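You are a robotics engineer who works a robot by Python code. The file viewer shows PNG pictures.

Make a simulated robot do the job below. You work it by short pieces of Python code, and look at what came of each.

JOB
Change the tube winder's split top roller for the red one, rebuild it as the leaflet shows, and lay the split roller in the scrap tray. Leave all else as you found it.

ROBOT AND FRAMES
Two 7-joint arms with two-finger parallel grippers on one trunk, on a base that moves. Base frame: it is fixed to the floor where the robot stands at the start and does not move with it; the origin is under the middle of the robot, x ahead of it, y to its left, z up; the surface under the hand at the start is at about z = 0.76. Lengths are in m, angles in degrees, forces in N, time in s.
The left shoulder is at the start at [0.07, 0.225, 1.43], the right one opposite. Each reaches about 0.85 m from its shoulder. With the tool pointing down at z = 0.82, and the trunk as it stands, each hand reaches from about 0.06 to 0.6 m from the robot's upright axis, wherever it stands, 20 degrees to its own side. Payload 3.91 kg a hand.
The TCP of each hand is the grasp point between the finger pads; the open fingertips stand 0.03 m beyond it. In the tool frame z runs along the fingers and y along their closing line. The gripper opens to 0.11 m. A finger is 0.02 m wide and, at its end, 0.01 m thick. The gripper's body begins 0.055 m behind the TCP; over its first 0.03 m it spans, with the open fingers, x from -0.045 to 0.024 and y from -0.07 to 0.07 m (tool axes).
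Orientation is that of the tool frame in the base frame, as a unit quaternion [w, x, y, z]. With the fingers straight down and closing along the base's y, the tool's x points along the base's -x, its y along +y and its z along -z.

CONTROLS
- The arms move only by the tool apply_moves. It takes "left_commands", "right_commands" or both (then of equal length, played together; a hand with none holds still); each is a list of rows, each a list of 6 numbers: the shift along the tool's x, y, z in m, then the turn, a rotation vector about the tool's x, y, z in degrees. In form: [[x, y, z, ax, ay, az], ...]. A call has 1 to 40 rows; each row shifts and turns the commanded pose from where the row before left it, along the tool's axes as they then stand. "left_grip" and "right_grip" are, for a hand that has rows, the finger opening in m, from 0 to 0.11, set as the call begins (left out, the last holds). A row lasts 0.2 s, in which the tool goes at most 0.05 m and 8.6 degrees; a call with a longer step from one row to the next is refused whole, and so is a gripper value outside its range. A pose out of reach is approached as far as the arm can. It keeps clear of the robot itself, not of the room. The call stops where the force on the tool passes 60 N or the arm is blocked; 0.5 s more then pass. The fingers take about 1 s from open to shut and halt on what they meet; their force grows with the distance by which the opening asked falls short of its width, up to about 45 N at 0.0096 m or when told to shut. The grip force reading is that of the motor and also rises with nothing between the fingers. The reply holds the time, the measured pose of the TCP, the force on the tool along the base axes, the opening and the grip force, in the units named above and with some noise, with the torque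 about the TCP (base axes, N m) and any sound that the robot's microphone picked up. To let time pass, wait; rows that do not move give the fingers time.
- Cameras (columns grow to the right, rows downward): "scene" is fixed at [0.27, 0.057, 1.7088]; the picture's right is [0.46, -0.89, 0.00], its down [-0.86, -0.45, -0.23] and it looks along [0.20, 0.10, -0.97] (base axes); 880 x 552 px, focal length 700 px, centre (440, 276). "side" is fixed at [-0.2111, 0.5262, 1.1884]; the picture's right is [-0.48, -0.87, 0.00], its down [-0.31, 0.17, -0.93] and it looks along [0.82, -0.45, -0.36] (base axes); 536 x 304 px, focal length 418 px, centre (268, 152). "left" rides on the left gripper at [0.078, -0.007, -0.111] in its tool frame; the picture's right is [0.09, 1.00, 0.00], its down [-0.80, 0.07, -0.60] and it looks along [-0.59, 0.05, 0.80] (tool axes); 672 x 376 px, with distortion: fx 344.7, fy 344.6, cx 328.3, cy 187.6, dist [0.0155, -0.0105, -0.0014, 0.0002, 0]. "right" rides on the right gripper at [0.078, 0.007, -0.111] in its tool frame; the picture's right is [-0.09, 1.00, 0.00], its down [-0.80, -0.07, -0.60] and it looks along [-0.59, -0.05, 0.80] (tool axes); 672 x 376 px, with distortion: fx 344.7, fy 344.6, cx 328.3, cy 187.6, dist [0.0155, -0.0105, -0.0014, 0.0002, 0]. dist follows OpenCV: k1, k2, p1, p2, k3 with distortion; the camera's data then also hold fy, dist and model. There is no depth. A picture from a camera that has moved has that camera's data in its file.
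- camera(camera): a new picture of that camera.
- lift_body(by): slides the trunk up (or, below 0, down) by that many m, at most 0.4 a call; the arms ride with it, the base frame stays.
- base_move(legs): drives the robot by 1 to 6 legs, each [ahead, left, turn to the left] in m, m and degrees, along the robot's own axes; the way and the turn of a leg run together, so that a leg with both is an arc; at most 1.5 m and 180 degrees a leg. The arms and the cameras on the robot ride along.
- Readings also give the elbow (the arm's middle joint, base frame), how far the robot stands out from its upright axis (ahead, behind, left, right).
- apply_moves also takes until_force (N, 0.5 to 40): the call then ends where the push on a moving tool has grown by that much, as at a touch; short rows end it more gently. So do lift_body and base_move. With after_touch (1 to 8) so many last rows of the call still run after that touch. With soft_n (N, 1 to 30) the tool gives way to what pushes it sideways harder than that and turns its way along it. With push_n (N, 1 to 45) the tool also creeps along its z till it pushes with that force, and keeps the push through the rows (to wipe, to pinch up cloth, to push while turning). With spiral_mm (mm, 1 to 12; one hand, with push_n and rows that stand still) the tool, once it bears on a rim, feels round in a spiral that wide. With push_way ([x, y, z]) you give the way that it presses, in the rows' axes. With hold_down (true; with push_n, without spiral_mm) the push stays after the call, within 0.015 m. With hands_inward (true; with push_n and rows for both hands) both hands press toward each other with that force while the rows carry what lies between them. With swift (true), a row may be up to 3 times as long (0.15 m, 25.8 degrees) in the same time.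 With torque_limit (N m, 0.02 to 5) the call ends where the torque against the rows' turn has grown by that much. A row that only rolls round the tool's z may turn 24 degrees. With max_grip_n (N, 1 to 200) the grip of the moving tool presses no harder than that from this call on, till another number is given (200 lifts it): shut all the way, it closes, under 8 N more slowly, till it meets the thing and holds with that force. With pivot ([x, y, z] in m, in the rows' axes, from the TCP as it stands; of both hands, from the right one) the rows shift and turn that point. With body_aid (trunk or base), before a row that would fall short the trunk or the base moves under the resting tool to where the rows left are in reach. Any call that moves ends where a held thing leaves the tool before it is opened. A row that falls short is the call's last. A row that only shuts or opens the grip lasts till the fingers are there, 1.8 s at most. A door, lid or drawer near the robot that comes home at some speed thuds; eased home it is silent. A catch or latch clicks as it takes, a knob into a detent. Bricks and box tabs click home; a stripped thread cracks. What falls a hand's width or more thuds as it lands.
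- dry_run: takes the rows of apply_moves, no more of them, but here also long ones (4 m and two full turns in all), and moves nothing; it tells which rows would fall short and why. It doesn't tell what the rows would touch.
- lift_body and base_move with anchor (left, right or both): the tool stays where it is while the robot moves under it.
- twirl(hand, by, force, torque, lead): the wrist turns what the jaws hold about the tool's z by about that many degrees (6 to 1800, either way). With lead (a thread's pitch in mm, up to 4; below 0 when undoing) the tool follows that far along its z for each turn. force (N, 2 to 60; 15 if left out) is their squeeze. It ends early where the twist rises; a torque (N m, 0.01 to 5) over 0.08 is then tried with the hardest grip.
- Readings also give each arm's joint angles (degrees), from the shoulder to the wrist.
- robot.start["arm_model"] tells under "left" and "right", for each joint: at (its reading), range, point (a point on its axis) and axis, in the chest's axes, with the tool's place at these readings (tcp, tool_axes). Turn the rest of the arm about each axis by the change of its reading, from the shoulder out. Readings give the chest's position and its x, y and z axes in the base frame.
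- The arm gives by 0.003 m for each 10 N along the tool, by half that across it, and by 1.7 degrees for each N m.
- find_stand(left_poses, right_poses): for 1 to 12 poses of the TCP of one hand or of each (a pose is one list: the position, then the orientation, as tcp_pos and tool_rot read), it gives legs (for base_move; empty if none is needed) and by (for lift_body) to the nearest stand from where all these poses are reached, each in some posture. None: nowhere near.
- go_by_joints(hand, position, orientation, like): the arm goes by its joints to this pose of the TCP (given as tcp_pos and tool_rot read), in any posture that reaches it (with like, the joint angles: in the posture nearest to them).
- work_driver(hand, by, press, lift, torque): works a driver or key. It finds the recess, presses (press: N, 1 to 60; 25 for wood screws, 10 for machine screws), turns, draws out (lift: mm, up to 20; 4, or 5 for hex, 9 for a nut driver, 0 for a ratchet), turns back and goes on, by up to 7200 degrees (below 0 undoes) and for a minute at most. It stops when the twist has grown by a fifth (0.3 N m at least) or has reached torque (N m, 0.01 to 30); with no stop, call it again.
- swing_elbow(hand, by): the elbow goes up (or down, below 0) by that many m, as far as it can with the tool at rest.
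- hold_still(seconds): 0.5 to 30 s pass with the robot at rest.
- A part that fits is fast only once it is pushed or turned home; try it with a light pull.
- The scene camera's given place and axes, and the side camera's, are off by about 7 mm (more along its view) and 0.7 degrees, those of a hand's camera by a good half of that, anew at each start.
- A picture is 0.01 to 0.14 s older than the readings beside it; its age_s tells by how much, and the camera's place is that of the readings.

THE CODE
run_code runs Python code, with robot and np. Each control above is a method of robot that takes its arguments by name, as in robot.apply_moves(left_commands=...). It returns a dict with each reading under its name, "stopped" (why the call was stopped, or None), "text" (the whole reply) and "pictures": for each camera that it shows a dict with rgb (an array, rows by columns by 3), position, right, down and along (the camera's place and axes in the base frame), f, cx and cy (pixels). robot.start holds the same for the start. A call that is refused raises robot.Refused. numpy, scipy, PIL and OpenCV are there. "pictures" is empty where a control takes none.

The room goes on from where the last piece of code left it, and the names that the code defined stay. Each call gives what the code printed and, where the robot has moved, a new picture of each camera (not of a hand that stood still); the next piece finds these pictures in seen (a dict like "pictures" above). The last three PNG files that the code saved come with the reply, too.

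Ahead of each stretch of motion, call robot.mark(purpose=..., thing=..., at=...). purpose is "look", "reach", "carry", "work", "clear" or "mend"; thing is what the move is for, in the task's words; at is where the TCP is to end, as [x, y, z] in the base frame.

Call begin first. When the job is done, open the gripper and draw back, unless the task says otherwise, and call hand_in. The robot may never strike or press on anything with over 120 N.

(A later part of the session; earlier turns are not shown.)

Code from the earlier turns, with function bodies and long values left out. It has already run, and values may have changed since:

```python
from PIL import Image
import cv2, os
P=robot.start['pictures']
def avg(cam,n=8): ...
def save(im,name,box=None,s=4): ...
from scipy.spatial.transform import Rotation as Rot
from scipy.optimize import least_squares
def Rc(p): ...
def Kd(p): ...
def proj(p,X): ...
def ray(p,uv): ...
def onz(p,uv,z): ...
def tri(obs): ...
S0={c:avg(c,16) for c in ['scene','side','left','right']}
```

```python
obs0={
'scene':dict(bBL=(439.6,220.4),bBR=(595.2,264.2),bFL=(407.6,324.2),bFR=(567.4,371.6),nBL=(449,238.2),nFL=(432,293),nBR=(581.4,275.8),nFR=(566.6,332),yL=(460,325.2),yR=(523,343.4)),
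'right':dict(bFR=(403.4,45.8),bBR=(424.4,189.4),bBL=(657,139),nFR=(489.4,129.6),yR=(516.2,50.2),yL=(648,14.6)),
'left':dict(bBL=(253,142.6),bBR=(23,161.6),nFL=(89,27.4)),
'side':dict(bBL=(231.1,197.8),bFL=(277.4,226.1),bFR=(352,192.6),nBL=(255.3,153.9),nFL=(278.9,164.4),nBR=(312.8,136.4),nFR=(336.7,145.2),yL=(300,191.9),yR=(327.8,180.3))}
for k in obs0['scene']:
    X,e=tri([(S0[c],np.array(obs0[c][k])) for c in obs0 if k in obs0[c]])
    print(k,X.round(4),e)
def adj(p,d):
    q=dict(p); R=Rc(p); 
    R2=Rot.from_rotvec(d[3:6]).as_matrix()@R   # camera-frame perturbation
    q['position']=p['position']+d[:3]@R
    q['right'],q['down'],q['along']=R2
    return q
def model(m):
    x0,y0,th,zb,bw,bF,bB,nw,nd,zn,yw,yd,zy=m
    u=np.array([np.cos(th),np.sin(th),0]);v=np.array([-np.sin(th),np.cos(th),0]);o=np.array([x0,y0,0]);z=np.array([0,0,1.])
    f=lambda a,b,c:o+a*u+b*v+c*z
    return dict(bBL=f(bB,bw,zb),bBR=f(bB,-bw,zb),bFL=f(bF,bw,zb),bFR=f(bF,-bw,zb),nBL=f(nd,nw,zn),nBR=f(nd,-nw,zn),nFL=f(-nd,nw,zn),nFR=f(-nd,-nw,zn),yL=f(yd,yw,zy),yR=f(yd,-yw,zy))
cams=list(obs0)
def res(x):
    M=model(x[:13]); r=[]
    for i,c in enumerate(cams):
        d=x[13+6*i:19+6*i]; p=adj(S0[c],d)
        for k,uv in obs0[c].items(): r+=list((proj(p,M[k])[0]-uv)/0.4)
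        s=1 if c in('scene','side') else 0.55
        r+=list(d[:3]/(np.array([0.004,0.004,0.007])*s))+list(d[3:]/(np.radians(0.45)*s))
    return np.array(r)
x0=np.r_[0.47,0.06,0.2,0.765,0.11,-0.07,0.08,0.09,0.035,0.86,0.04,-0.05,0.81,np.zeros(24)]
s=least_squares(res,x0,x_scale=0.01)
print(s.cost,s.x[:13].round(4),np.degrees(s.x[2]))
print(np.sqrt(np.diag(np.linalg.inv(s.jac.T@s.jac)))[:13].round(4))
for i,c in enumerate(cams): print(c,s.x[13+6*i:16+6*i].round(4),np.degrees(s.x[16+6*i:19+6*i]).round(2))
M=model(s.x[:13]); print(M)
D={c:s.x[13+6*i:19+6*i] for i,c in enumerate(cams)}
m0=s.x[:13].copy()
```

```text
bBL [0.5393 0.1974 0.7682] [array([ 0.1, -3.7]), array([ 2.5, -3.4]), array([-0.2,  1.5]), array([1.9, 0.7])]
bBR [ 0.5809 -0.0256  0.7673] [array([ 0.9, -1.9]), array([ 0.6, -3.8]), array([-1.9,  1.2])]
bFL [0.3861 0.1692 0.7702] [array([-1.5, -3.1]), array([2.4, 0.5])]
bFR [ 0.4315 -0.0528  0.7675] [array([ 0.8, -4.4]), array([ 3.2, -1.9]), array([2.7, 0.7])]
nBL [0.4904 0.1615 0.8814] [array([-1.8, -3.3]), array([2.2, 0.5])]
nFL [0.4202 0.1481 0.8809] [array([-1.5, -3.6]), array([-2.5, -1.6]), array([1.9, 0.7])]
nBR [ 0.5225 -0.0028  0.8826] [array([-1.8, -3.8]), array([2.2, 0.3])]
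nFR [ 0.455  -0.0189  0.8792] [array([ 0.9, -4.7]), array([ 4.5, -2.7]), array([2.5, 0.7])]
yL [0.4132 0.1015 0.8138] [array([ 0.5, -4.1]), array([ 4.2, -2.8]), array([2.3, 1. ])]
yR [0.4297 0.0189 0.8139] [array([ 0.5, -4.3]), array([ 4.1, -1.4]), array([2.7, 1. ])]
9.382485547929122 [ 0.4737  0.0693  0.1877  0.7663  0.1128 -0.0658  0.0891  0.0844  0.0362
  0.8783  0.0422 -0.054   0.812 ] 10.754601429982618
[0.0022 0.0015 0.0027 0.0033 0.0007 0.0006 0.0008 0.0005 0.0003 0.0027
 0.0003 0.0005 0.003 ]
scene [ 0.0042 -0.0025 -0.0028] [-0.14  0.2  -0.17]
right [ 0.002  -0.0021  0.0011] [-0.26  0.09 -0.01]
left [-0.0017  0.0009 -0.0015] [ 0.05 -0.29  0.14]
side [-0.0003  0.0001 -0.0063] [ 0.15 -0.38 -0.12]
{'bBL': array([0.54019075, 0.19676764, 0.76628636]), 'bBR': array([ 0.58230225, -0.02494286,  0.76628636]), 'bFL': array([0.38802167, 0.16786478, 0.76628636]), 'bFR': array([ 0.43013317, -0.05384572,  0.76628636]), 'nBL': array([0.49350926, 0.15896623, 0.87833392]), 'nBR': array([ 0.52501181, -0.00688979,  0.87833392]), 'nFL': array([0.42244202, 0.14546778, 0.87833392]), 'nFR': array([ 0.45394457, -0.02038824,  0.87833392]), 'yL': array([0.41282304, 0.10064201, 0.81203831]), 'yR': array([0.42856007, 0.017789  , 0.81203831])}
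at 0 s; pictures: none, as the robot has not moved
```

```python
C={c:adj(S0[c],D[c]) for c in cams}
th=m0[2]; O=np.array([m0[0],m0[1],0.])
U=np.array([np.cos(th),np.sin(th),0]);V=np.array([-np.sin(th),np.cos(th),0]);Z=np.array([0,0,1.])
def W(u,v,z): return O+u*U+v*V+z*Z
def L(X):
    X=np.array(X)-O; return np.stack([X@U,X@V,X@Z],-1)
def onv(p,uv,v):
    r=ray(p,uv); t=(v-(p['position']-O)@V)/(r@V); return p['position']+r*t[:,None]
def onu(p,uv,u):
    r=ray(p,uv); t=(u-(p['position']-O)@U)/(r@U); return p['position']+r*t[:,None]
sd=lambda x,y:np.array([220+x/9,125+y/9]); lf=lambda x,y:np.array([x/5,y/5]); rt=lambda x,y:np.array([370+x/5,y/5]); sc=lambda x,y:np.array([390+x/5,190+y/5])
np.set_printoptions(precision=4,suppress=True)
for n,o in dict(goldtopF=[('left',lf(712,108)),('side',sd(485,497))],goldbotF=[('left',lf(770,80)),('side',sd(485,547))],creambotF=[('left',lf(912,10)),('side',sd(487,742))],creambotB=[('left',lf(1055,472)),('side',sd(298,640))],
  topshaft=[('left',lf(912,347)),('side',sd(383,535))],shF=[('left',lf(943,183)),('side',sd(422,662))],shB=[('left',lf(1008,382)),('side',sd(345,608))]).items():
    X,e=tri([(C[c],uv) for c,uv in o]); print(n,L(X),e)
for z in (0.866,0.868,0.87):
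    print(z,'bridge L',L(onz(C['left'],[lf(640,185),lf(838,648),lf(520,285),lf(700,675)],z)))
    print(z,'bridge scene',L(onz(C['scene'],[sc(250,290),sc(200,455),sc(312,300),sc(265,480),sc(905,480),sc(858,650),sc(968,490),sc(925,665)],z)))
print('bridge lower edge',L(onv(C['left'],[lf(610,0),lf(860,620)],0.0934)))
print('nut',L(onz(C['left'],[lf(295,75),lf(595,190),lf(510,280),lf(330,0),lf(385,235)],m0[9])))
print('nut',L(onz(C['right'],[rt(708,620),rt(690,575),rt(620,545),rt(550,560),rt(590,738),rt(670,700)],m0[9])))
print('bridge end',L(onz(C['right'],[rt(480,545),rt(625,512)],0.868)))
print('red',L(onz(C['scene'],[(590+145/5,110+929/5),(590+262/5,110+965/5)],0.785)))
save(S0['right']['rgb'],'a.png',(180,60,420,260),6)
```

```text
goldtopF [-0.0317  0.093   0.8455] [array([-0.7, -0.3]), array([-0.2,  0. ])]
goldbotF [-0.0325  0.0944  0.834 ] [array([-1.8, -0.7]), array([-0.4,  0.1])]
creambotF [-0.0329  0.0942  0.786 ] [array([-1.9, -0.9]), array([-0.6,  0.1])]
creambotB [0.0326 0.0951 0.7865] [array([-0.5, -0.2]), array([-0.2, -0. ])]
topshaft [0.0004 0.0963 0.8256] [array([-1.6, -0.6]), array([-0.5,  0.1])]
shF [-0.0134  0.0964  0.7991] [array([-1.5, -0.7]), array([-0.5,  0.1])]
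shB [0.0125 0.0981 0.8033] [array([-1.8, -0.8]), array([-0.6,  0.1])]
0.866 bridge L [[-0.0283  0.0936  0.866 ]
 [ 0.0232  0.0943  0.866 ]
 [-0.0201  0.077   0.866 ]
 [ 0.0251  0.0766  0.866 ]]
0.866 bridge scene [[ 0.0241  0.0925  0.866 ]
 [-0.0201  0.0923  0.866 ]
 [ 0.026   0.0768  0.866 ]
 [-0.0216  0.075   0.866 ]
 [ 0.0234 -0.0768  0.866 ]
 [-0.0212 -0.0762  0.866 ]
 [ 0.0254 -0.0924  0.866 ]
 [-0.0201 -0.0928  0.866 ]]
0.868 bridge L [[-0.0287  0.0947  0.868 ]
 [ 0.0223  0.0954  0.868 ]
 [-0.0205  0.0783  0.868 ]
 [ 0.0242  0.0779  0.868 ]]
0.868 bridge scene [[ 0.0235  0.0923  0.868 ]
 [-0.0206  0.0921  0.868 ]
 [ 0.0255  0.0767  0.868 ]
 [-0.0221  0.0749  0.868 ]
 [ 0.0229 -0.0766  0.868 ]
 [-0.0216 -0.076   0.868 ]
 [ 0.0249 -0.0921  0.868 ]
 [-0.0205 -0.0926  0.868 ]]
0.87 bridge L [[-0.029   0.0959  0.87  ]
 [ 0.0214  0.0965  0.87  ]
 [-0.021   0.0796  0.87  ]
 [ 0.0233  0.0792  0.87  ]]
0.87 bridge scene [[ 0.023   0.0921  0.87  ]
 [-0.021   0.0919  0.87  ]
 [ 0.0249  0.0766  0.87  ]
 [-0.0225  0.0747  0.87  ]
 [ 0.0224 -0.0764  0.87  ]
 [-0.022  -0.0758  0.87  ]
 [ 0.0243 -0.0918  0.87  ]
 [-0.021  -0.0923  0.87  ]]
bridge lower edge [[-0.0436  0.0934  0.8575]
 [ 0.0238  0.0934  0.8571]]
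nut [[-0.0424  0.0736  0.8783]
 [-0.0305  0.0961  0.8783]
 [-0.0234  0.0843  0.8783]
 [-0.0478  0.08    0.8783]
 [-0.0284  0.0744  0.8783]]
nut [[-0.0363 -0.0716  0.8783]
 [-0.043  -0.0738  0.8783]
 [-0.0492 -0.0817  0.8783]
 [-0.0495 -0.0896  0.8783]
 [-0.0234 -0.0853  0.8783]
 [-0.0263 -0.0758  0.8783]]
bridge end [[-0.0482 -0.0945  0.868 ]
 [-0.0477 -0.0773  0.868 ]]
red [[ 0.0501 -0.1518  0.785 ]
 [ 0.0494 -0.1842  0.785 ]]
at 0 s; pictures: a.png
```

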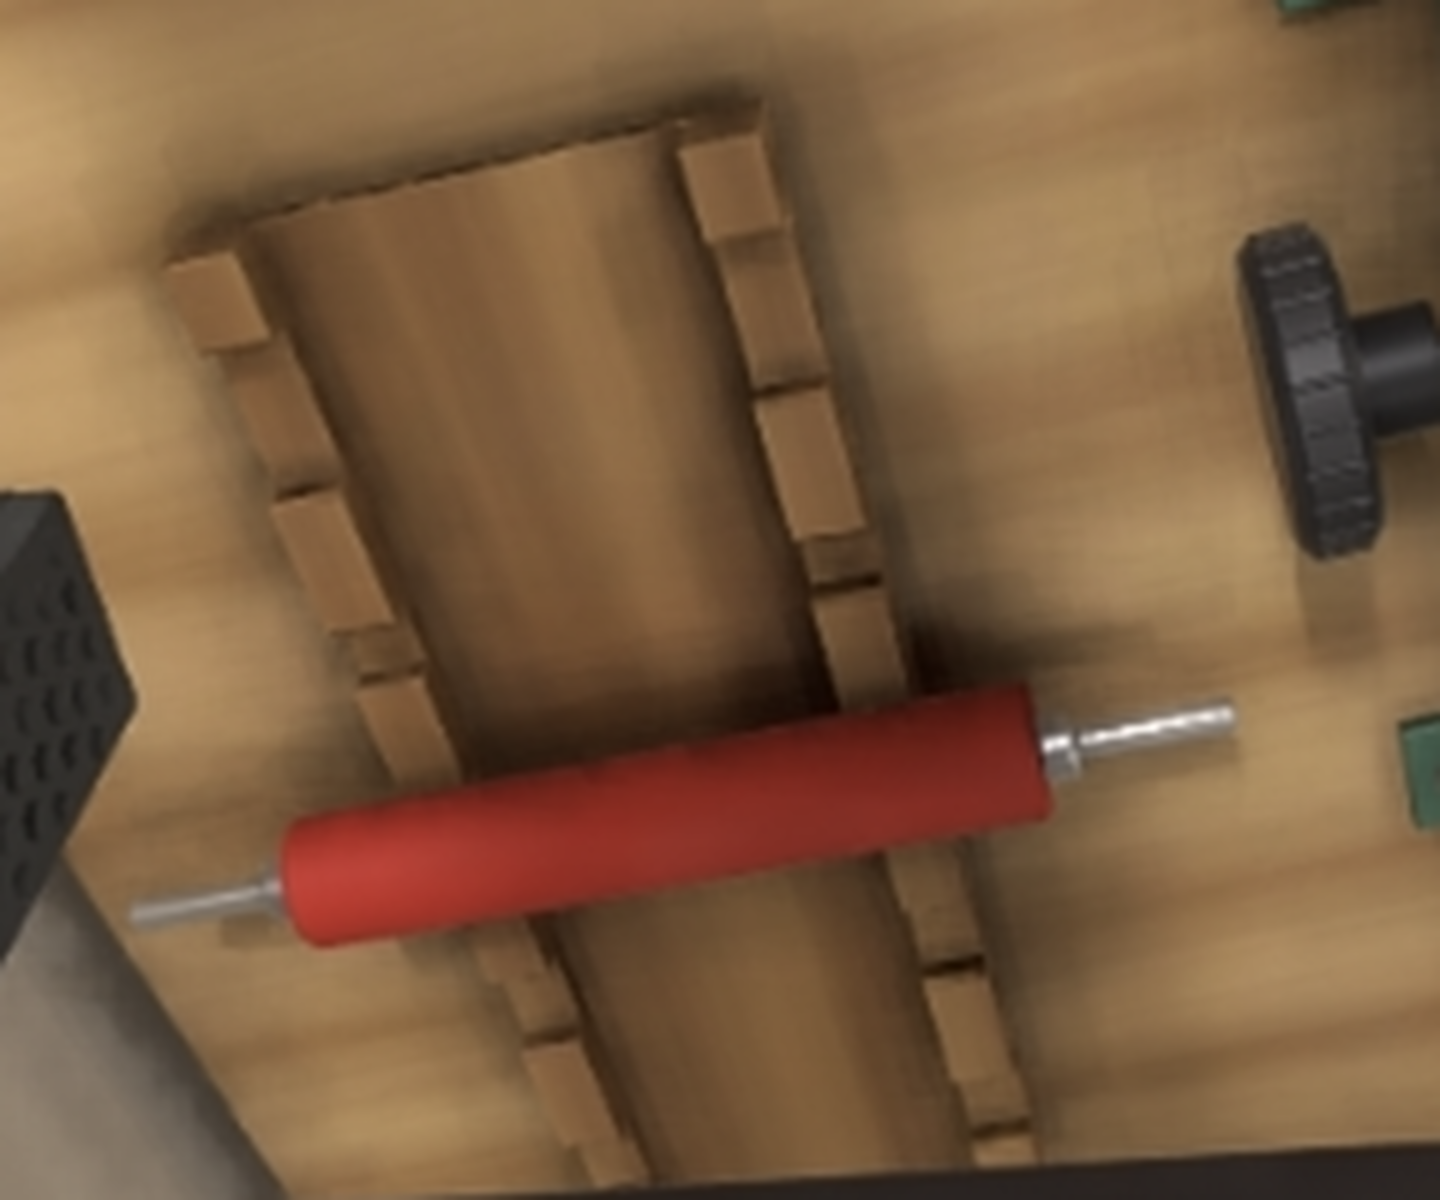

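```python
def ortho(p,z,ur,vr,res=0.0005,grid=0.05):
    us=np.arange(ur[1],ur[0],-res); vs=np.arange(vr[1],vr[0],-res)
    vv,uu=np.meshgrid(vs,us)
    X=O+uu[...,None]*U+vv[...,None]*V+z*Z
    Xc=(X.reshape(-1,3)-p['position'])@Rc(p).T
    K,d=Kd(p); x=Xc[:,0]/Xc[:,2];y=Xc[:,1]/Xc[:,2];r2=x*x+y*y;k=1+d[0]*r2+d[1]*r2*r2
    xd=x*k+2*d[2]*x*y+d[3]*(r2+2*x*x); yd=y*k+d[2]*(r2+2*y*y)+2*d[3]*x*y
    mx=(K[0,0]*xd+K[0,2]-0.5).reshape(uu.shape).astype(np.float32); my=(K[1,1]*yd+K[1,2]-0.5).reshape(uu.shape).astype(np.float32)
    im=cv2.remap(p['rgb'],mx,my,cv2.INTER_CUBIC).copy()
    if grid:
        ov=im.copy()
        for g in np.arange(np.ceil(ur[0]/grid-1e-6),ur[1]/grid)*grid:
            r=int(round((ur[1]-g)/res)); cv2.line(ov,(0,r),(im.shape[1],r),(0,255,255),1); cv2.putText(im,'%.3f'%g,(2,r-2),0,0.4,(255,255,0),1);cv2.putText(ov,'%.3f'%g,(2,r-2),0,0.4,(255,255,0),1)
        for g in np.arange(np.ceil(vr[0]/grid-1e-6),vr[1]/grid)*grid:
            c=int(round((vr[1]-g)/res)); cv2.line(ov,(c,0),(c,im.shape[0]),(0,255,255),1); cv2.putText(im,'%.3f'%g,(c+2,12),0,0.4,(255,255,0),1);cv2.putText(ov,'%.3f'%g,(c+2,12),0,0.4,(255,255,0),1)
        im=cv2.addWeighted(im,0.65,ov,0.35,0)
    return im
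Image.fromarray(ortho(C['scene'],0.762,(-0.2,0.45),(-0.48,0.42),0.0006)).save('a.png')
Image.fromarray(ortho(C['side'],0.762,(-0.2,0.45),(-0.48,0.42),0.0008)).save('b.png')
r6=lambda x,y:np.array([180+x/6,60+y/6])
X,e=tri([(C['right'],r6(1235,714)),(C['scene'],np.array([590+145/5,110+929/5]))]);print(L(X),e)
print(L(onz(C['right'],[r6(1235,714),r6(132,915),r6(1042,752),r6(287,885),r6(660,755),r6(680,885)],X[2])))
def Rtool(yaw=0,lean=0):
    # yaw: extra turn about base z from winder axes ; lean: tip tilted away from the robot about v
    R0=np.stack([-U,V,-Z],1)
    return Rot.from_rotvec(Z*np.radians(yaw)).as_matrix()@Rot.from_rotvec(-V*np.radians(lean)).as_matrix()@R0
def quat(R):
    q=Rot.from_matrix(R).as_quat(); return [float(q[3]),float(q[0]),float(q[1]),float(q[2])]
pose=lambda X,R:[float(a) for a in X]+quat(R)
print(robot.find_stand(left_poses=[pose(W(0.036,-0.084,0.89),Rtool()),pose(W(0.1,0.2,0.79),Rtool()),pose(W(-0.08,0.25,0.79),Rtool())])['text'])
print(robot.find_stand(left_poses=[pose(W(0.036,-0.084,0.89),Rtool()),pose(W(0.05,-0.25,0.80),Rtool())])['text'])
print(robot.find_stand(left_poses=[pose(W(0.036,-0.084,0.89),Rtool()),pose(W(0.045,-0.25,0.80),Rtool(0,20))])['text'])
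print(robot.find_stand(right_poses=[pose(W(0.24,-0.26,0.80),Rtool())])['text'])
print(robot.find_stand(right_poses=[pose(W(0.24,-0.26,0.80),Rtool(0,25))])['text'])
```

```text
[ 0.0495 -0.1512  0.7865] [array([-0.3,  0.2]), array([-0.2,  0. ])]
[[ 0.0493 -0.1509  0.7865]
 [ 0.0392 -0.3483  0.7865]
 [ 0.0482 -0.1835  0.7865]
 [ 0.0403 -0.3186  0.7865]
 [ 0.0313 -0.2457  0.7865]
 [ 0.0591 -0.2518  0.7865]]
legs: [[0.075, 0.0, 0.0]]
by: -0.1
legs: [[0.075, -0.075, 0.0]]
by: -0.4
legs: [[0.075, -0.075, 0.0]]
by: -0.4
legs: [[0.225, 0.0, 0.0]]
by: -0.2
legs: [[0.15, 0.075, 0.0]]
by: -0.2
at 0 s; pictures: scene, side, a.png, b.png
```

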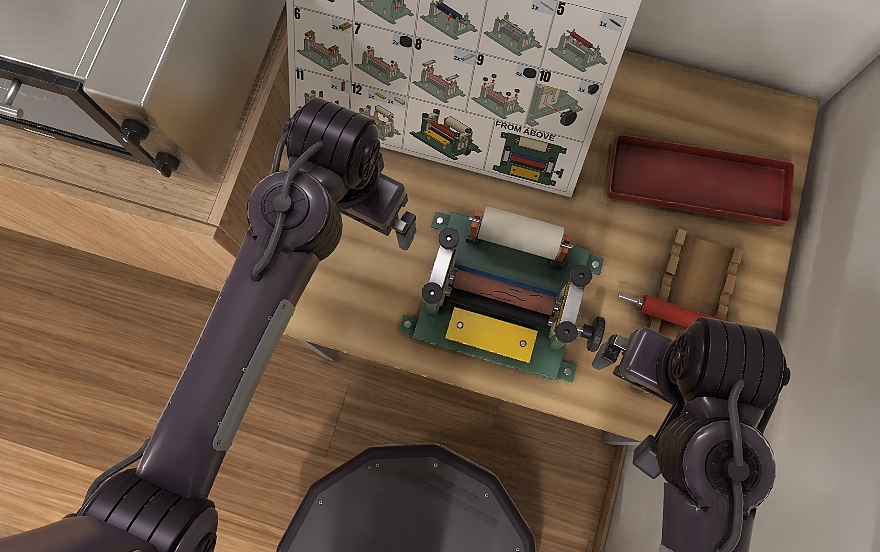

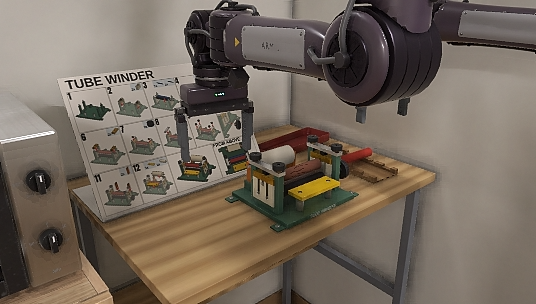

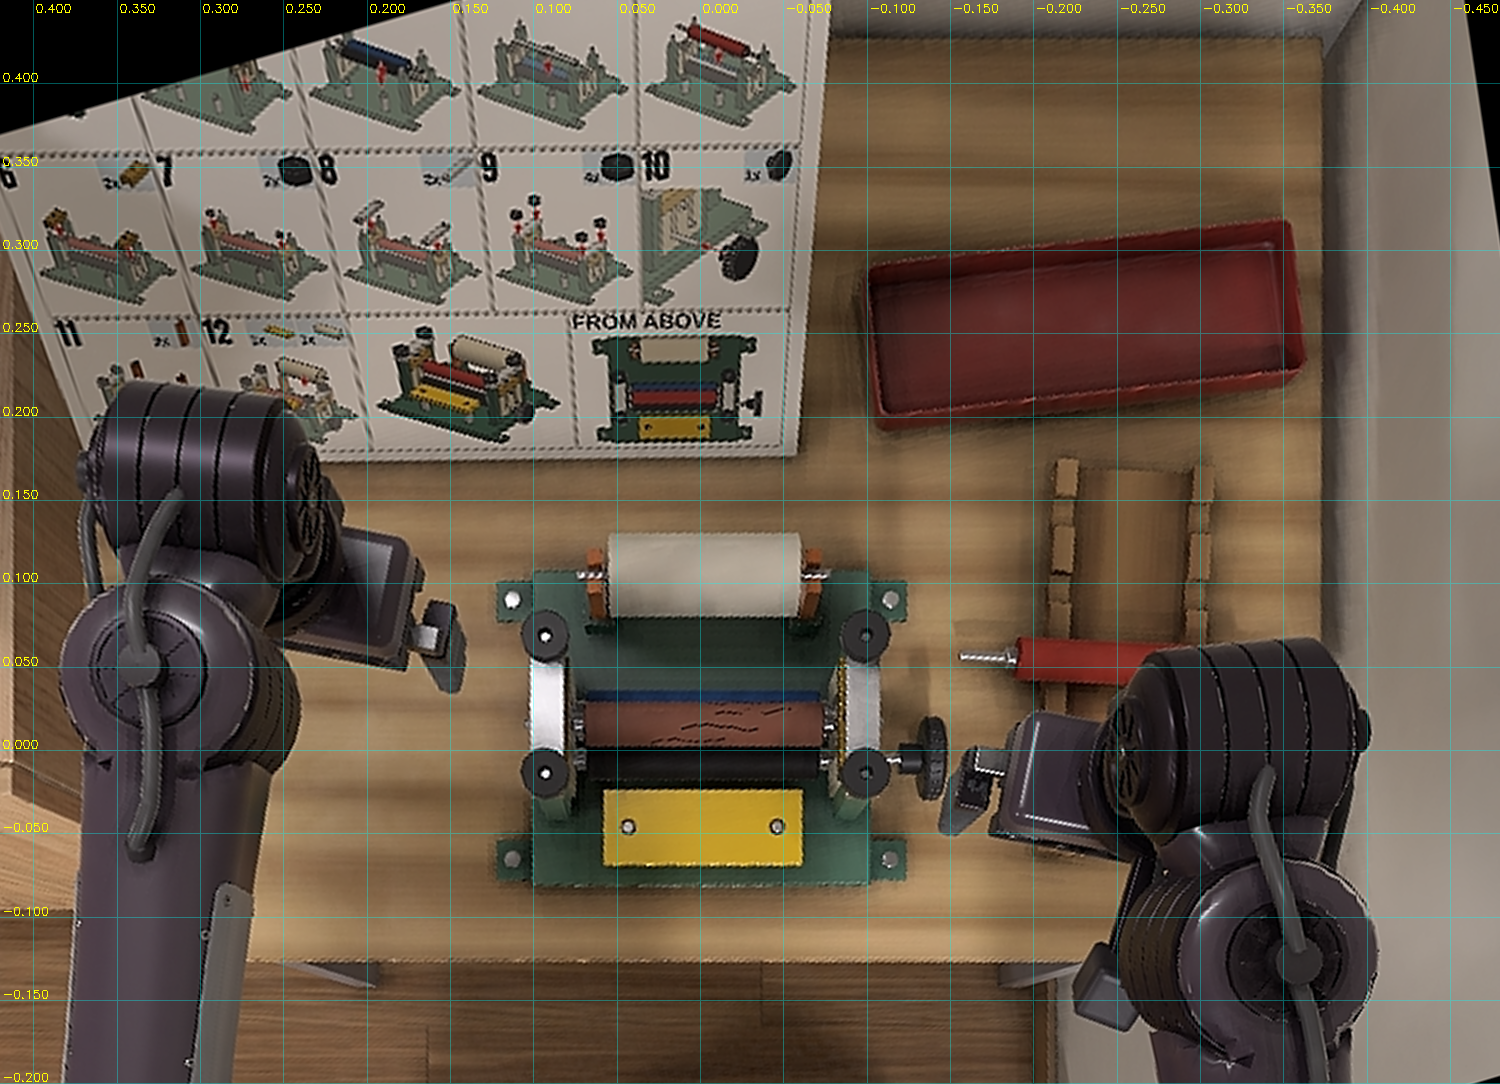

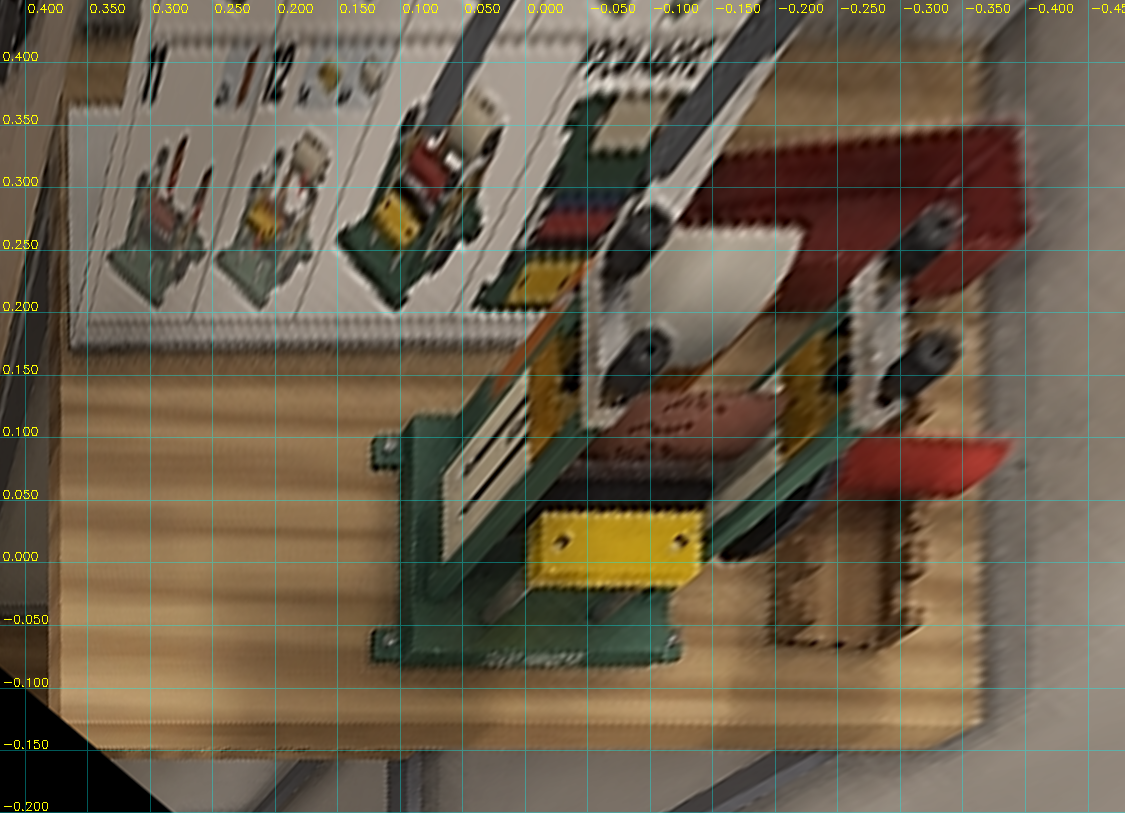

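```python
AM=robot.start['arm_model']
def fk(h,q,full=False):
    a=AM[h]; R=np.eye(3); t=np.zeros(3); pts=[]
    for i in range(7):
        p=np.array(a['point'][i]); ax=np.array(a['axis'][i]); ax=ax/np.linalg.norm(ax)
        pts.append(R@p+t)
        Ri=Rot.from_rotvec(ax*np.radians(q[i]-a['at'][i])).as_matrix()
        t=R@(p-Ri@p)+t; R=R@Ri
    out=(R@np.array(a['tcp'])+t, R@np.array(a['tool_axes']).T)
    return out+(np.array(pts),) if full else out
def ik(h,X,R,stand,q0=None):
    bx,by,bh,dz=stand
    Rb=Rot.from_rotvec(Z*np.radians(bh)).as_matrix()
    Xc=Rb.T@(X-np.array([bx,by,1.43+dz])); Rc_=Rb.T@R
    rg=np.array(AM[h]['range']); q0=np.array(AM[h]['at']) if q0 is None else q0
    def f(q):
        p,r=fk(h,q); return np.r_[(p-Xc)*1000,np.degrees(Rot.from_matrix(r.T@Rc_).as_rotvec())*3,(q-q0)*0.003]
    s=least_squares(f,np.clip(q0,rg[:,0]+6,rg[:,1]-6),bounds=(rg[:,0]+5,rg[:,1]-5))
    return np.linalg.norm(s.fun[:6]),s.x,(Rb@fk(h,s.x,True)[2][3]+np.array([bx,by,1.43+dz]))
T={'nBR':('left',W(0.036,-0.084,0.86),Rtool()),'red':('left',W(0.045,-0.25,0.805),Rtool(-3)),'red15':('left',W(0.04,-0.25,0.805),Rtool(-3,15)),'parkF':('left',W(-0.08,0.2,0.79),Rtool()),'parkB':('left',W(0.09,0.27,0.79),Rtool()),
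 'high':('left',W(-0.036,0.084,0.96),Rtool()),
 'split':('right',W(0,0,0.85),Rtool()),'tray':('right',W(0.25,-0.225,0.80),Rtool(6)),'tray20':('right',W(0.245,-0.225,0.80),Rtool(6,20))}
for st in [(0.1,0,0,-0.15),(0.12,-0.02,0,-0.15),(0.15,0,0,-0.15),(0.15,0,0,-0.2),(0.15,-0.02,-5,-0.15)]:
    print(st)
    for k,(h,X,R) in T.items():
        e,q,el=ik(h,X,R,st); print('  ',k,round(e,1),q.round(0),el.round(2))
save(S0['side']['rgb'],'a.png',(200,170,536,304),4)
save(S0['scene']['rgb'],'b.png',(250,330,750,552),3)
```

```text
(0.1, 0, 0, -0.15)
   nBR 0.0 [   9.   -4.  -36.   93.   11. -103.   36.] [0.23 0.19 0.99]
   red 19.3 [ 41. -18. -49.  41. -56. -66. 112.] [0.36 0.12 1.08]
   red15 0.0 [ 27. -18. -56.  55.   2. -79.  63.] [0.3  0.12 1.04]
   parkF 0.0 [-37.  -4.   6. 122.   2. -85.   1.] [0.   0.2  1.03]
   parkB 0.0 [ -2.  -1.  21.  95.  -1. -93.  -8.] [0.17 0.23 0.98]
   high 23.5 [ -20.    6.  -16.  138.   -0. -110.   28.] [0.08 0.25 0.99]
   split 0.0 [   7.   -6.  -44.   92.    3. -102.   31.] [ 0.22 -0.18  0.99]
   tray 8.6 [ 60. -10.  -6.   7.   0. -65.  -5.] [ 0.43 -0.17  1.15]
   tray20 0.0 [ 34.  -4. -10.  49.  -9. -63.   3.] [ 0.35 -0.2   1.04]
(0.12, -0.02, 0, -0.15)
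   nBR 0.0 [   5.   -1.  -35.   99.   10. -104.   36.] [0.23 0.19 0.98]
   red 5.8 [ 44. -18. -52.  40. -67. -64. 123.] [0.39 0.1  1.09]
   red15 0.0 [ 20. -18. -58.  62.  33. -79.  34.] [0.29 0.1  1.02]
   parkF 0.0 [-39. -10.  12. 124.  -0. -84.  -4.] [0.01 0.16 1.04]
   parkB 0.0 [ -4.  -2.  25.  98.  -3. -93. -12.] [0.18 0.2  0.98]
   high 22.8 [ -23.    6.  -13.  139.    0. -110.   25.] [0.09 0.23 1.  ]
   split 0.0 [   7.   -7.  -48.   92.    4. -102.   34.] [ 0.23 -0.2   0.99]
   tray 0.0 [ 55. -11.  -8.  15.  -2. -71.  -1.] [ 0.44 -0.19  1.13]
   tray20 0.0 [ 29.  -5. -13.  55.  -8. -65.   5.] [ 0.35 -0.22  1.03]
(0.15, 0, 0, -0.15)
   nBR 0.0 [   3.    0.  -40.  102.   10. -104.   41.] [0.25 0.21 0.98]
   red 10.3 [ 23. -18. -43.  59. -32. -84.  86.] [0.34 0.12 1.03]
   red15 0.0 [ 19. -18. -63.  63.  33. -81.  39.] [0.32 0.11 1.02]
   parkF 0.0 [-47.  -8.   7. 127.   1. -80.  -1.] [0.01 0.19 1.06]
   parkB 0.0 [-10.  -5.  23. 104.  -2. -93. -11.] [0.18 0.21 0.98]
   high 30.3 [ -25.    9.  -19.  139.    0. -110.   32.] [0.11 0.27 1.  ]
   split 0.0 [   2.   -2.  -50.   99.    3. -102.   36.] [ 0.24 -0.2   0.98]
   tray 0.0 [ 39.  -7. -10.  43.  -6. -82.   2.] [ 0.42 -0.19  1.06]
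   tray20 0.0 [ 22.  -3. -11.  66.  -9. -68.   4.] [ 0.35 -0.21  1.01]
(0.15, 0, 0, -0.2)
   nBR 5.9 [   3.   -2.  -37.  108.    0. -110.   48.] [0.25 0.2  0.93]
   red 13.5 [ 18. -18. -47.  72.  -1. -94.  59.] [0.32 0.12 0.97]
   red15 0.0 [ 23. -15. -65.  72.  27. -90.  46.] [0.33 0.13 0.97]
   parkF 0.0 [-49.  -8.   7. 136.   1. -87.  -0.] [0.01 0.19 1.02]
   parkB 0.0 [ -10.   -4.   23.  111.   -1. -101.  -12.] [0.18 0.21 0.93]
   high 72.3 [ -21.    8.  -20.  139.    0. -110.   32.] [0.13 0.26 0.95]
   split 1.1 [   3.   -4.  -49.  105.   -0. -110.   38.] [ 0.25 -0.19  0.93]
   tray 0.0 [ 37.  -7.  -9.  53.  -7. -91.   1.] [ 0.41 -0.19  1.  ]
   tray20 0.0 [ 21.  -4. -10.  75. -10. -76.   3.] [ 0.34 -0.2   0.96]
(0.15, -0.02, -5, -0.15)
   nBR 0.0 [  -2.    4.  -34.  108.   10. -105.   40.] [0.24 0.21 0.98]
   red 0.0 [ 16. -17. -44.  67.  22. -90.  37.] [0.32 0.09 1.01]
   red15 0.0 [ 18. -10. -61.  72.  34. -84.  40.] [0.33 0.12 1.  ]
   parkF 0.0 [-44. -18.  28. 127. -39. -78.  22.] [0.04 0.13 1.06]
   parkB 0.0 [-10.  -7.  34. 105.  -3. -93. -16.] [0.2  0.18 0.98]
   high 43.3 [ -30.  -16.    4.  139.  -36. -110.   38.] [0.1  0.13 1.02]
   split 0.0 [   6.   -7.  -55.   93.    3. -102.   36.] [ 0.24 -0.2   0.99]
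   tray 0.0 [ 48. -14. -14.  26.  -4. -75.   2.] [ 0.43 -0.19  1.1 ]
   tray20 0.0 [ 27.  -7. -18.  58.  -7. -66.   5.] [ 0.35 -0.22  1.02]
at 0 s; pictures: a.png, b.png
```

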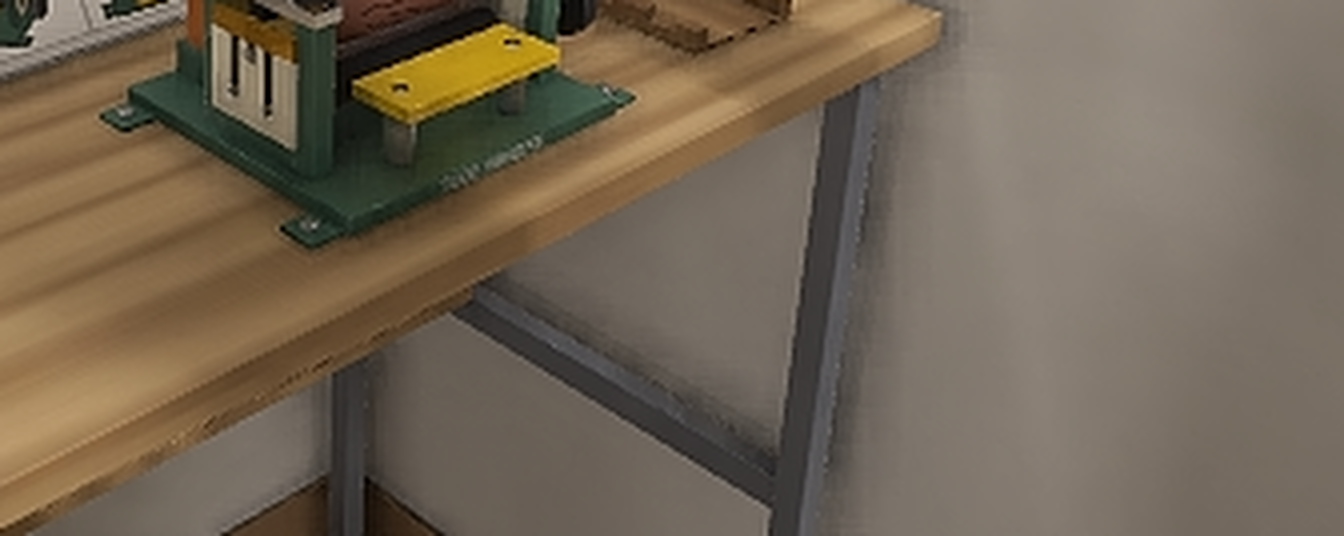

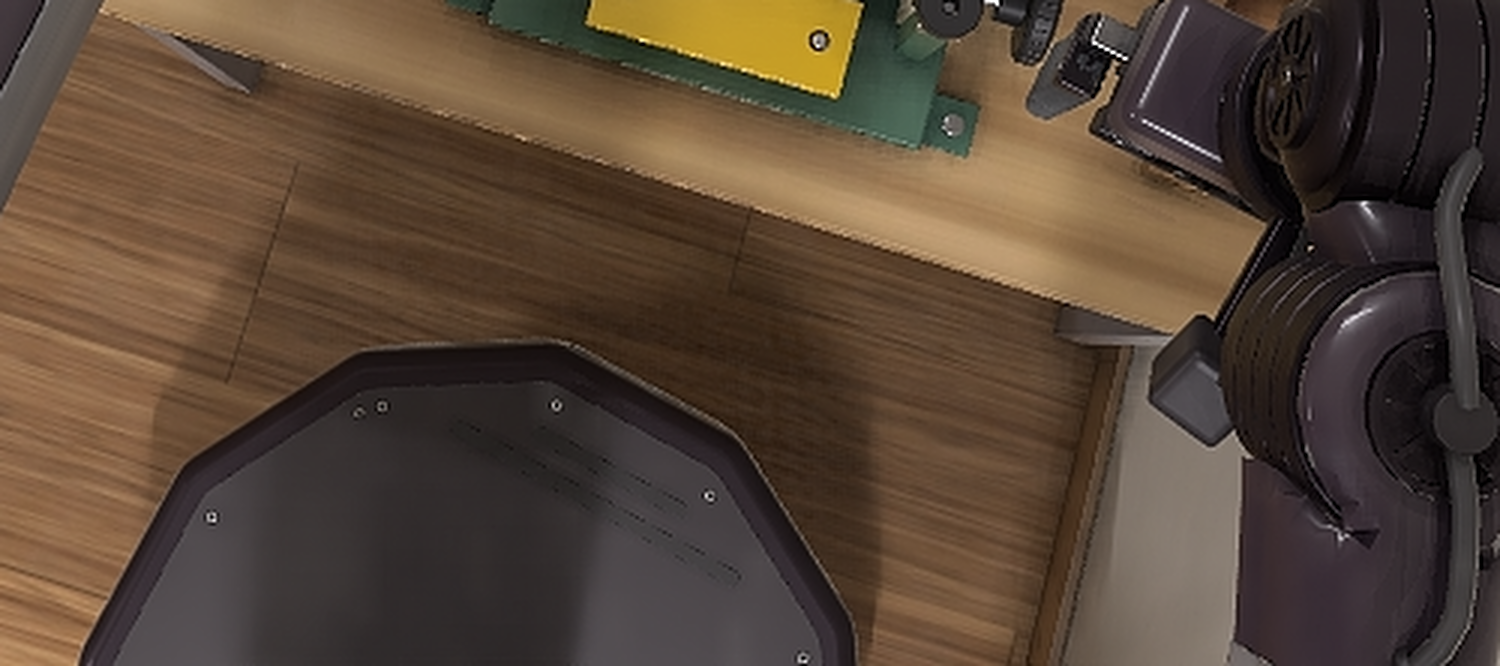

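```python
T['tuck']=('right',W(-0.20,-0.24,0.88),Rtool(0))
T['parkF']=('left',W(-0.06,0.2,0.79),Rtool())
T['parkFhi']=('left',W(-0.06,0.2,0.93),Rtool())
T['high']=('left',W(-0.036,0.084,0.94),Rtool())
T['redhi']=('left',W(0.04,-0.2,0.93),Rtool(-3,10))
T['splithi']=('right',W(0,0,0.94),Rtool())
for st in [(0.13,-0.02,0,-0.08),(0.15,-0.02,0,-0.05),(0.15,-0.03,-5,-0.06),(0.18,-0.02,0,-0.03)]:
    print(st)
    for k,(h,X,R) in T.items():
        e,q,el=ik(h,X,R,st); print('  ',k,round(e,1),q.round(0),el.round(2))
print('wall foot',L(onz(C['scene'],[(250+1120/3,330+350/3),(250+1060/3,330+660/3),(250+1095/3,330+350/3)],0.0)))
print('legs',L(onz(C['scene'],[(250+1060/3,330+335/3),(250+250/3,330+92/3)],0.0)))
print('base',onz(C['scene'],[(250+565/3,330+342/3),(250+740/3,330+435/3),(250+858/3,330+630/3),(250+360/3,330+350/3)],0.25))
```

```text
(0.13, -0.02, 0, -0.08)
   nBR 0.0 [  2.  -1. -36.  91.  16. -93.  31.] [0.22 0.19 1.05]
   red 7.1 [ 32. -18. -48.  39. -35. -68.  91.] [0.36 0.1  1.12]
   red15 0.0 [ 20. -18. -57.  50.  18. -69.  49.] [0.3  0.1  1.09]
   parkF 0.0 [-34.  -8.  13. 110.  -1. -75.  -3.] [0.05 0.17 1.09]
   parkB 0.0 [ -5.  -1.  25.  87.  -5. -82.  -9.] [0.19 0.21 1.05]
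   high 0.0 [ -27.    8.  -14.  130.    3. -102.   24.] [0.08 0.24 1.08]
   split 0.0 [  5.  -6. -50.  83.   7. -91.  32.] [ 0.23 -0.2   1.06]
   tray 17.6 [ 53. -11.  -8.   7.   0. -57.  -3.] [ 0.44 -0.18  1.19]
   tray20 0.0 [ 32.  -5. -15.  40.  -6. -52.   5.] [ 0.37 -0.21  1.11]
   tuck 0.0 [-50.  14. -11. 132.  -3. -81.  10.] [-0.01 -0.31  1.15]
   parkFhi 0.0 [-38.  -9.  12. 134.   0. -96.  -5.] [0.03 0.16 1.1 ]
   redhi 0.0 [ 18.  -7. -55.  84.  19. -95.  44.] [0.3  0.15 1.07]
   splithi 0.0 [   6.   -6.  -49.   96.    3. -105.   36.] [ 0.24 -0.2   1.06]
(0.15, -0.02, 0, -0.05)
   nBR 0.0 [ -1.  -0. -38.  89.  19. -88.  29.] [0.23 0.19 1.08]
   red 7.2 [ 30. -18. -51.  37. -30. -64.  88.] [0.37 0.1  1.14]
   red15 0.0 [ 19. -18. -59.  46.  16. -65.  54.] [0.32 0.1  1.12]
   parkF 0.0 [-35.  -9.  14. 105.  -2. -69.  -3.] [0.06 0.16 1.13]
   parkB 0.0 [ -7.  -2.  26.  84.  -7. -77.  -9.] [0.2  0.2  1.08]
   high 0.0 [-31.  10. -16. 128.   6. -95.  24.] [0.08 0.25 1.12]
   split 0.0 [  3.  -5. -52.  80.   9. -86.  32.] [ 0.24 -0.2   1.08]
   tray 18.1 [ 50. -11.  -9.   7.   0. -54.  -2.] [ 0.45 -0.18  1.21]
   tray20 0.0 [ 29.  -5. -16.  39.  -5. -48.   5.] [ 0.38 -0.21  1.13]
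   tuck 0.0 [-51.  17. -13. 128.  -2. -75.  12.] [ 0.   -0.33  1.18]
   parkFhi 0.0 [-42. -12.  13. 132.  -0. -89.  -6.] [0.03 0.15 1.15]
   redhi 0.0 [ 15.  -5. -57.  83.  23. -92.  42.] [0.3  0.16 1.1 ]
   splithi 0.0 [   4.   -4.  -52.   95.    4. -101.   37.] [ 0.25 -0.21  1.08]
(0.15, -0.03, -5, -0.06)
   nBR 0.0 [ -5.   3. -33.  95.  18. -90.  30.] [0.23 0.19 1.07]
   red 0.0 [ 17. -18. -38.  51.  10. -75.  44.] [0.32 0.08 1.11]
   red15 0.0 [ 12. -18. -49.  54.  38. -63.  29.] [0.3  0.08 1.1 ]
   parkF 0.0 [-36. -15.  23. 108.  -7. -69.  -6.] [0.07 0.13 1.12]
   parkB 0.0 [ -8.  -4.  35.  87.  -8. -78. -12.] [0.21 0.18 1.07]
   high 0.0 [-37.   7.  -8. 132.   6. -95.  20.] [0.07 0.24 1.12]
   split 0.0 [  5.  -9. -56.  77.   8. -87.  32.] [ 0.24 -0.2   1.08]
   tray 28.2 [ 50. -16. -13.   7.   0. -53.  -1.] [ 0.44 -0.19  1.2 ]
   tray20 0.0 [ 35. -11. -19.  30.  -4. -46.   4.] [ 0.39 -0.22  1.14]
   tuck 0.0 [-45.  22. -20. 128.  -1. -79.  14.] [ 0.   -0.35  1.16]
   parkFhi 0.0 [-43. -18.  18. 135.  11. -89. -21.] [0.05 0.12 1.15]
   redhi 0.0 [ 13.   0. -54.  91.  20. -95.  46.] [0.31 0.17 1.08]
   splithi 0.0 [   6.   -8.  -56.   91.    4. -101.   37.] [ 0.25 -0.21  1.08]
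(0.18, -0.02, 0, -0.03)
   nBR 0.0 [ -5.   1. -40.  90.  22. -85.  29.] [0.24 0.2  1.1 ]
   red 3.3 [ 27. -18. -54.  37. -27. -64.  87.] [0.38 0.1  1.16]
   red15 0.0 [ 15. -18. -61.  46.  20. -62.  52.] [0.33 0.1  1.13]
   parkF 0.0 [-38. -10.  15. 103.  -4. -64.  -4.] [0.08 0.16 1.16]
   parkB 0.0 [-11.  -3.  28.  84.  -8. -73.  -9.] [0.21 0.2  1.1 ]
   high 0.0 [-37.  13. -18. 128.   9. -89.  24.] [0.09 0.27 1.15]
   split 0.0 [  0.  -3. -55.  80.  12. -83.  33.] [ 0.26 -0.21  1.1 ]
   tray 9.4 [ 47. -11. -10.   7.   0. -53.  -2.] [ 0.47 -0.18  1.22]
   tray20 0.0 [ 24.  -4. -18.  44.  -5. -47.   6.] [ 0.38 -0.22  1.13]
   tuck 0.0 [-54.  22. -16. 126.   2. -69.  15.] [ 0.03 -0.35  1.22]
   parkFhi 0.0 [-47. -16.  15. 131.  -3. -82.  -8.] [0.05 0.13 1.19]
   redhi 0.0 [ 12.  -3. -61.  85.  26. -90.  43.] [0.32 0.17 1.11]
   splithi 0.0 [  2.  -1. -56.  96.   6. -98.  39.] [ 0.27 -0.22  1.1 ]
wall foot [[-0.0922 -0.3929  0.    ]
 [-0.3306 -0.4015  0.    ]
 [-0.0979 -0.374   0.    ]]
legs [[-0.0945 -0.3447  0.    ]
 [-0.0951  0.3329  0.    ]]
base [[ 0.2621  0.0585  0.25  ]
 [ 0.2621 -0.0736  0.25  ]
 [ 0.1871 -0.1971  0.25  ]
 [ 0.1936  0.1794  0.25  ]]
at 0 s; pictures: none, as the robot has not moved
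```

```python
def Rt(yaw=0,leanv=0,leanu=0):
    # leanv>0: tip tilts away from robot (+u); leanu>0: tip tilts to the right (-v)
    R0=Rot.from_rotvec(Z*np.radians(yaw)).as_matrix()@np.stack([-U,V,-Z],1)
    return Rot.from_rotvec(-U*np.radians(leanu)).as_matrix()@Rot.from_rotvec(-V*np.radians(leanv)).as_matrix()@R0
print(L(O+Rt(90,0,15)[:,2]),L(O+Rt(90)[:,0]))
for yaw in(87,-93):
  for lv,lu in[(0,0),(0,15),(10,15),(0,25)]:
    X=W(0.045,-0.245,0.808);R=Rt(yaw,lv,lu)
    e,q,el=ik('left',X,R,(0.13,-0.02,0,-0.08),np.array([20,-10,-50,50,0,-70,50-yaw]))
    print(yaw,lv,lu,round(e,1),q.round(0),el.round(2),robot.find_stand(left_poses=[pose(X,R),pose(W(-0.036,0.084,0.94),Rt())])['text'].replace('\n',' '))
print(robot.find_stand(right_poses=[pose(W(0.245,-0.225,0.80),Rt(96,15)),pose(W(0,0,0.94),Rt(90))])['text'])
```

```text
[ 0.     -0.2588 -0.9659] [-0. -1.  0.]
87 0 0 4.7 [  37.  -18.  -52.   35.  -46.  -63. -167.] [0.37 0.1  1.13] legs: [[0.075, -0.075, 0.0], [0.0, 0.0, -15.0]] by: -0.2
87 0 15 0.0 [  50.   -8.  -87.   46.  -52.  -24. -133.] [0.42 0.14 1.16] legs: [[0.075, 0.0, 0.0]] by: -0.4
87 10 15 0.0 [  51.   -5.  -96.   56.  -44.  -32. -126.] [0.43 0.16 1.16] legs: [[0.0, 0.0, -15.0]] by: -0.3
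87 0 25 0.0 [  52.   -0.  -96.   56.  -40.  -15. -129.] [0.43 0.18 1.17] legs: [[0.075, -0.075, 0.0]] by: -0.2
-93 0 0 3.9 [ 32. -18. -47.  39. -36. -69.   0.] [0.36 0.1  1.12] legs: [[0.075, -0.075, 0.0], [0.0, 0.0, -15.0]] by: -0.2
-93 0 15 0.0 [ 50.  -8. -87.  46. -52. -24.  47.] [0.42 0.14 1.16] legs: [[0.075, 0.0, 0.0]] by: -0.4
-93 10 15 0.0 [ 51.  -5. -96.  56. -44. -32.  54.] [0.43 0.16 1.16] legs: [[0.0, 0.0, -15.0]] by: -0.3
-93 0 25 0.0 [ 52.  -0. -96.  56. -40. -15.  51.] [0.43 0.18 1.17] legs: [[0.075, -0.075, 0.0]] by: -0.2
legs: [[0.15, 0.0, 0.0]]
by: -0.3
at 0 s; pictures: scene, side
```

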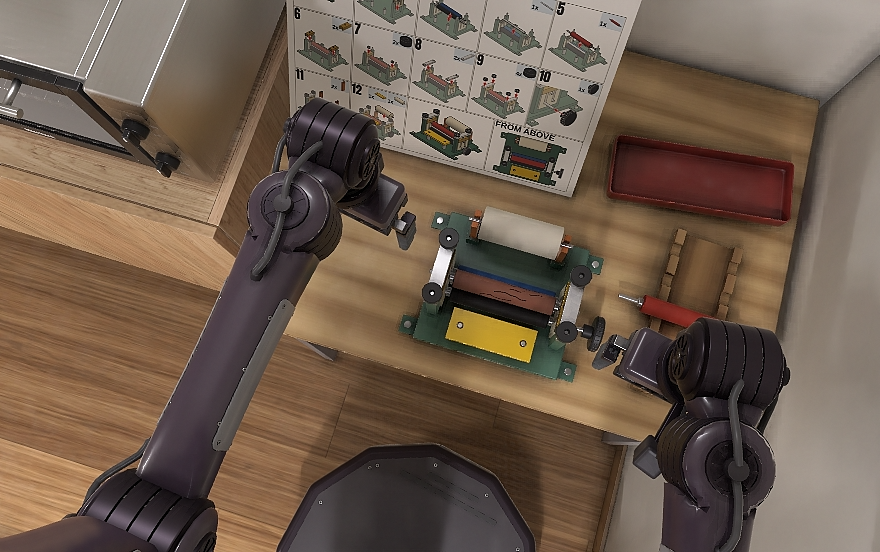

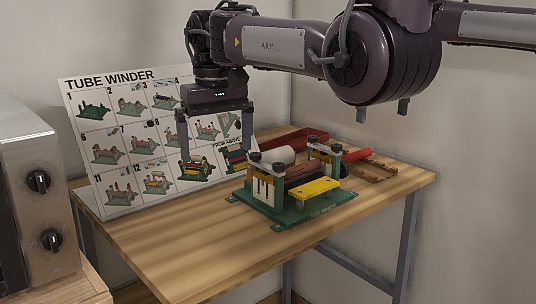

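```python
def q2R(q): return Rot.from_quat([q[1],q[2],q[3],q[0]]).as_matrix()
last={}
def upd(r):
    last.update(r); return r
def brief(r,hs=('left',)):
    for h in hs:
        X=np.array(r[h+'_tcp_pos']);R=q2R(r[h+'_tool_rot'])
        print(h,'L',L(X),'F',r[h+'_force'],'M',r[h+'_moment'],'w',r[h+'_grip_width'],'gf',r[h+'_grip_force'],'q',r[h+'_joint angles'])
    print('t',r['t'],'stopped',r['stopped'],'chest',r['chest position'])
    ex=[l for l in r['text'].split('\n') if not any(l.startswith(k) for k in('t:','left_','right_','trunk travel','robot x','stands out','chest'))]
    if ex: print(' | '.join(ex))
r=robot.camera(camera='left'); print(r.keys()); print(r['text'])
robot.mark(purpose='reach',thing="tube winder",at=[0.4549,0.2604,0.9373])
r=upd(robot.base_move(legs=[[0.13,-0.02,0]],anchor='both')); brief(r,('left','right'))
r=upd(robot.lift_body(by=-0.08,anchor='both')); brief(r,('left','right')); print(r['text'])
```

```text
dict_keys(['stopped', 'text', 'taken', 'pictures'])
taken
left L [0.0157 0.1925 0.938 ] F [-0.4, -0.3, -0.2] M [0.03, 0.02, 0.0] w 0.1102 gf 0.0 q [-22.8, -5.5, 12.7, 113.7, -4.2, -90.3, -9.6]
right L [-0.0807 -0.1742  0.9599] F [-0.1, -0.1, 1.0] M [-0.02, 0.03, 0.01] w 0.1097 gf 0.1 q [-20.0, 12.0, -29.0, 117.0, 4.5, -93.8, 26.7]
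t 3.6 stopped None chest [0.1315, -0.0196, 1.4301]
left L [0.0162 0.1915 0.9392] F [-0.9, -0.4, 0.5] M [-0.02, 0.02, 0.0] w 0.1102 gf 0.0 q [-22.8, -5.9, 12.9, 117.1, -4.8, -93.6, -9.5]
right L [-0.0806 -0.1739  0.9603] F [0.8, -0.3, -0.7] M [-0.03, 0.03, -0.02] w 0.1097 gf 0.1 q [-19.6, 12.4, -29.4, 120.2, 5.0, -97.1, 26.8]
t 4.6 stopped None chest [0.132, -0.0194, 1.4087]
left hand out of reach, approached as far as the arm can: row 1
t: 4.6
left_tcp_pos: [0.4539, 0.2604, 0.9392]
left_tool_rot: [0.0, 0.0, 1.0, -0.001]
left_force: [-0.9, -0.4, 0.5]
left_moment: [-0.02, 0.02, 0.0]
left_grip_width: 0.1102
left_grip_force: 0.0
left_joint angles: [-22.8, -5.9, 12.9, 117.1, -4.8, -93.6, -9.5]
left_elbow: [0.0996, 0.1773, 1.1244]
left hand out of reach, approached as far as the arm can: row 1
right_tcp_pos: [0.427, -0.1166, 0.9603]
right_tool_rot: [-0.001, 0.0, 1.0, 0.0]
right_force: [0.8, -0.3, -0.7]
right_moment: [-0.03, 0.03, -0.02]
right_grip_width: 0.1097
right_grip_force: 0.1
right_joint angles: [-19.6, 12.4, -29.4, 120.2, 5.0, -97.1, 26.8]
right_elbow: [0.1171, -0.3017, 1.1259]
trunk travel left (down, up): [-0.904, 0.036]
robot x, y, heading: [0.1281, -0.017, -0.2]
stands out: [0.369, 0.265, 0.351, 0.348]
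chest position: [0.132, -0.0194, 1.4087]
chest axes: [[1.0, 0.0, -0.0015], [0.0, 1.0, -0.0002], [0.0015, 0.0002, 1.0]]
at 5 s; pictures: scene, side
```

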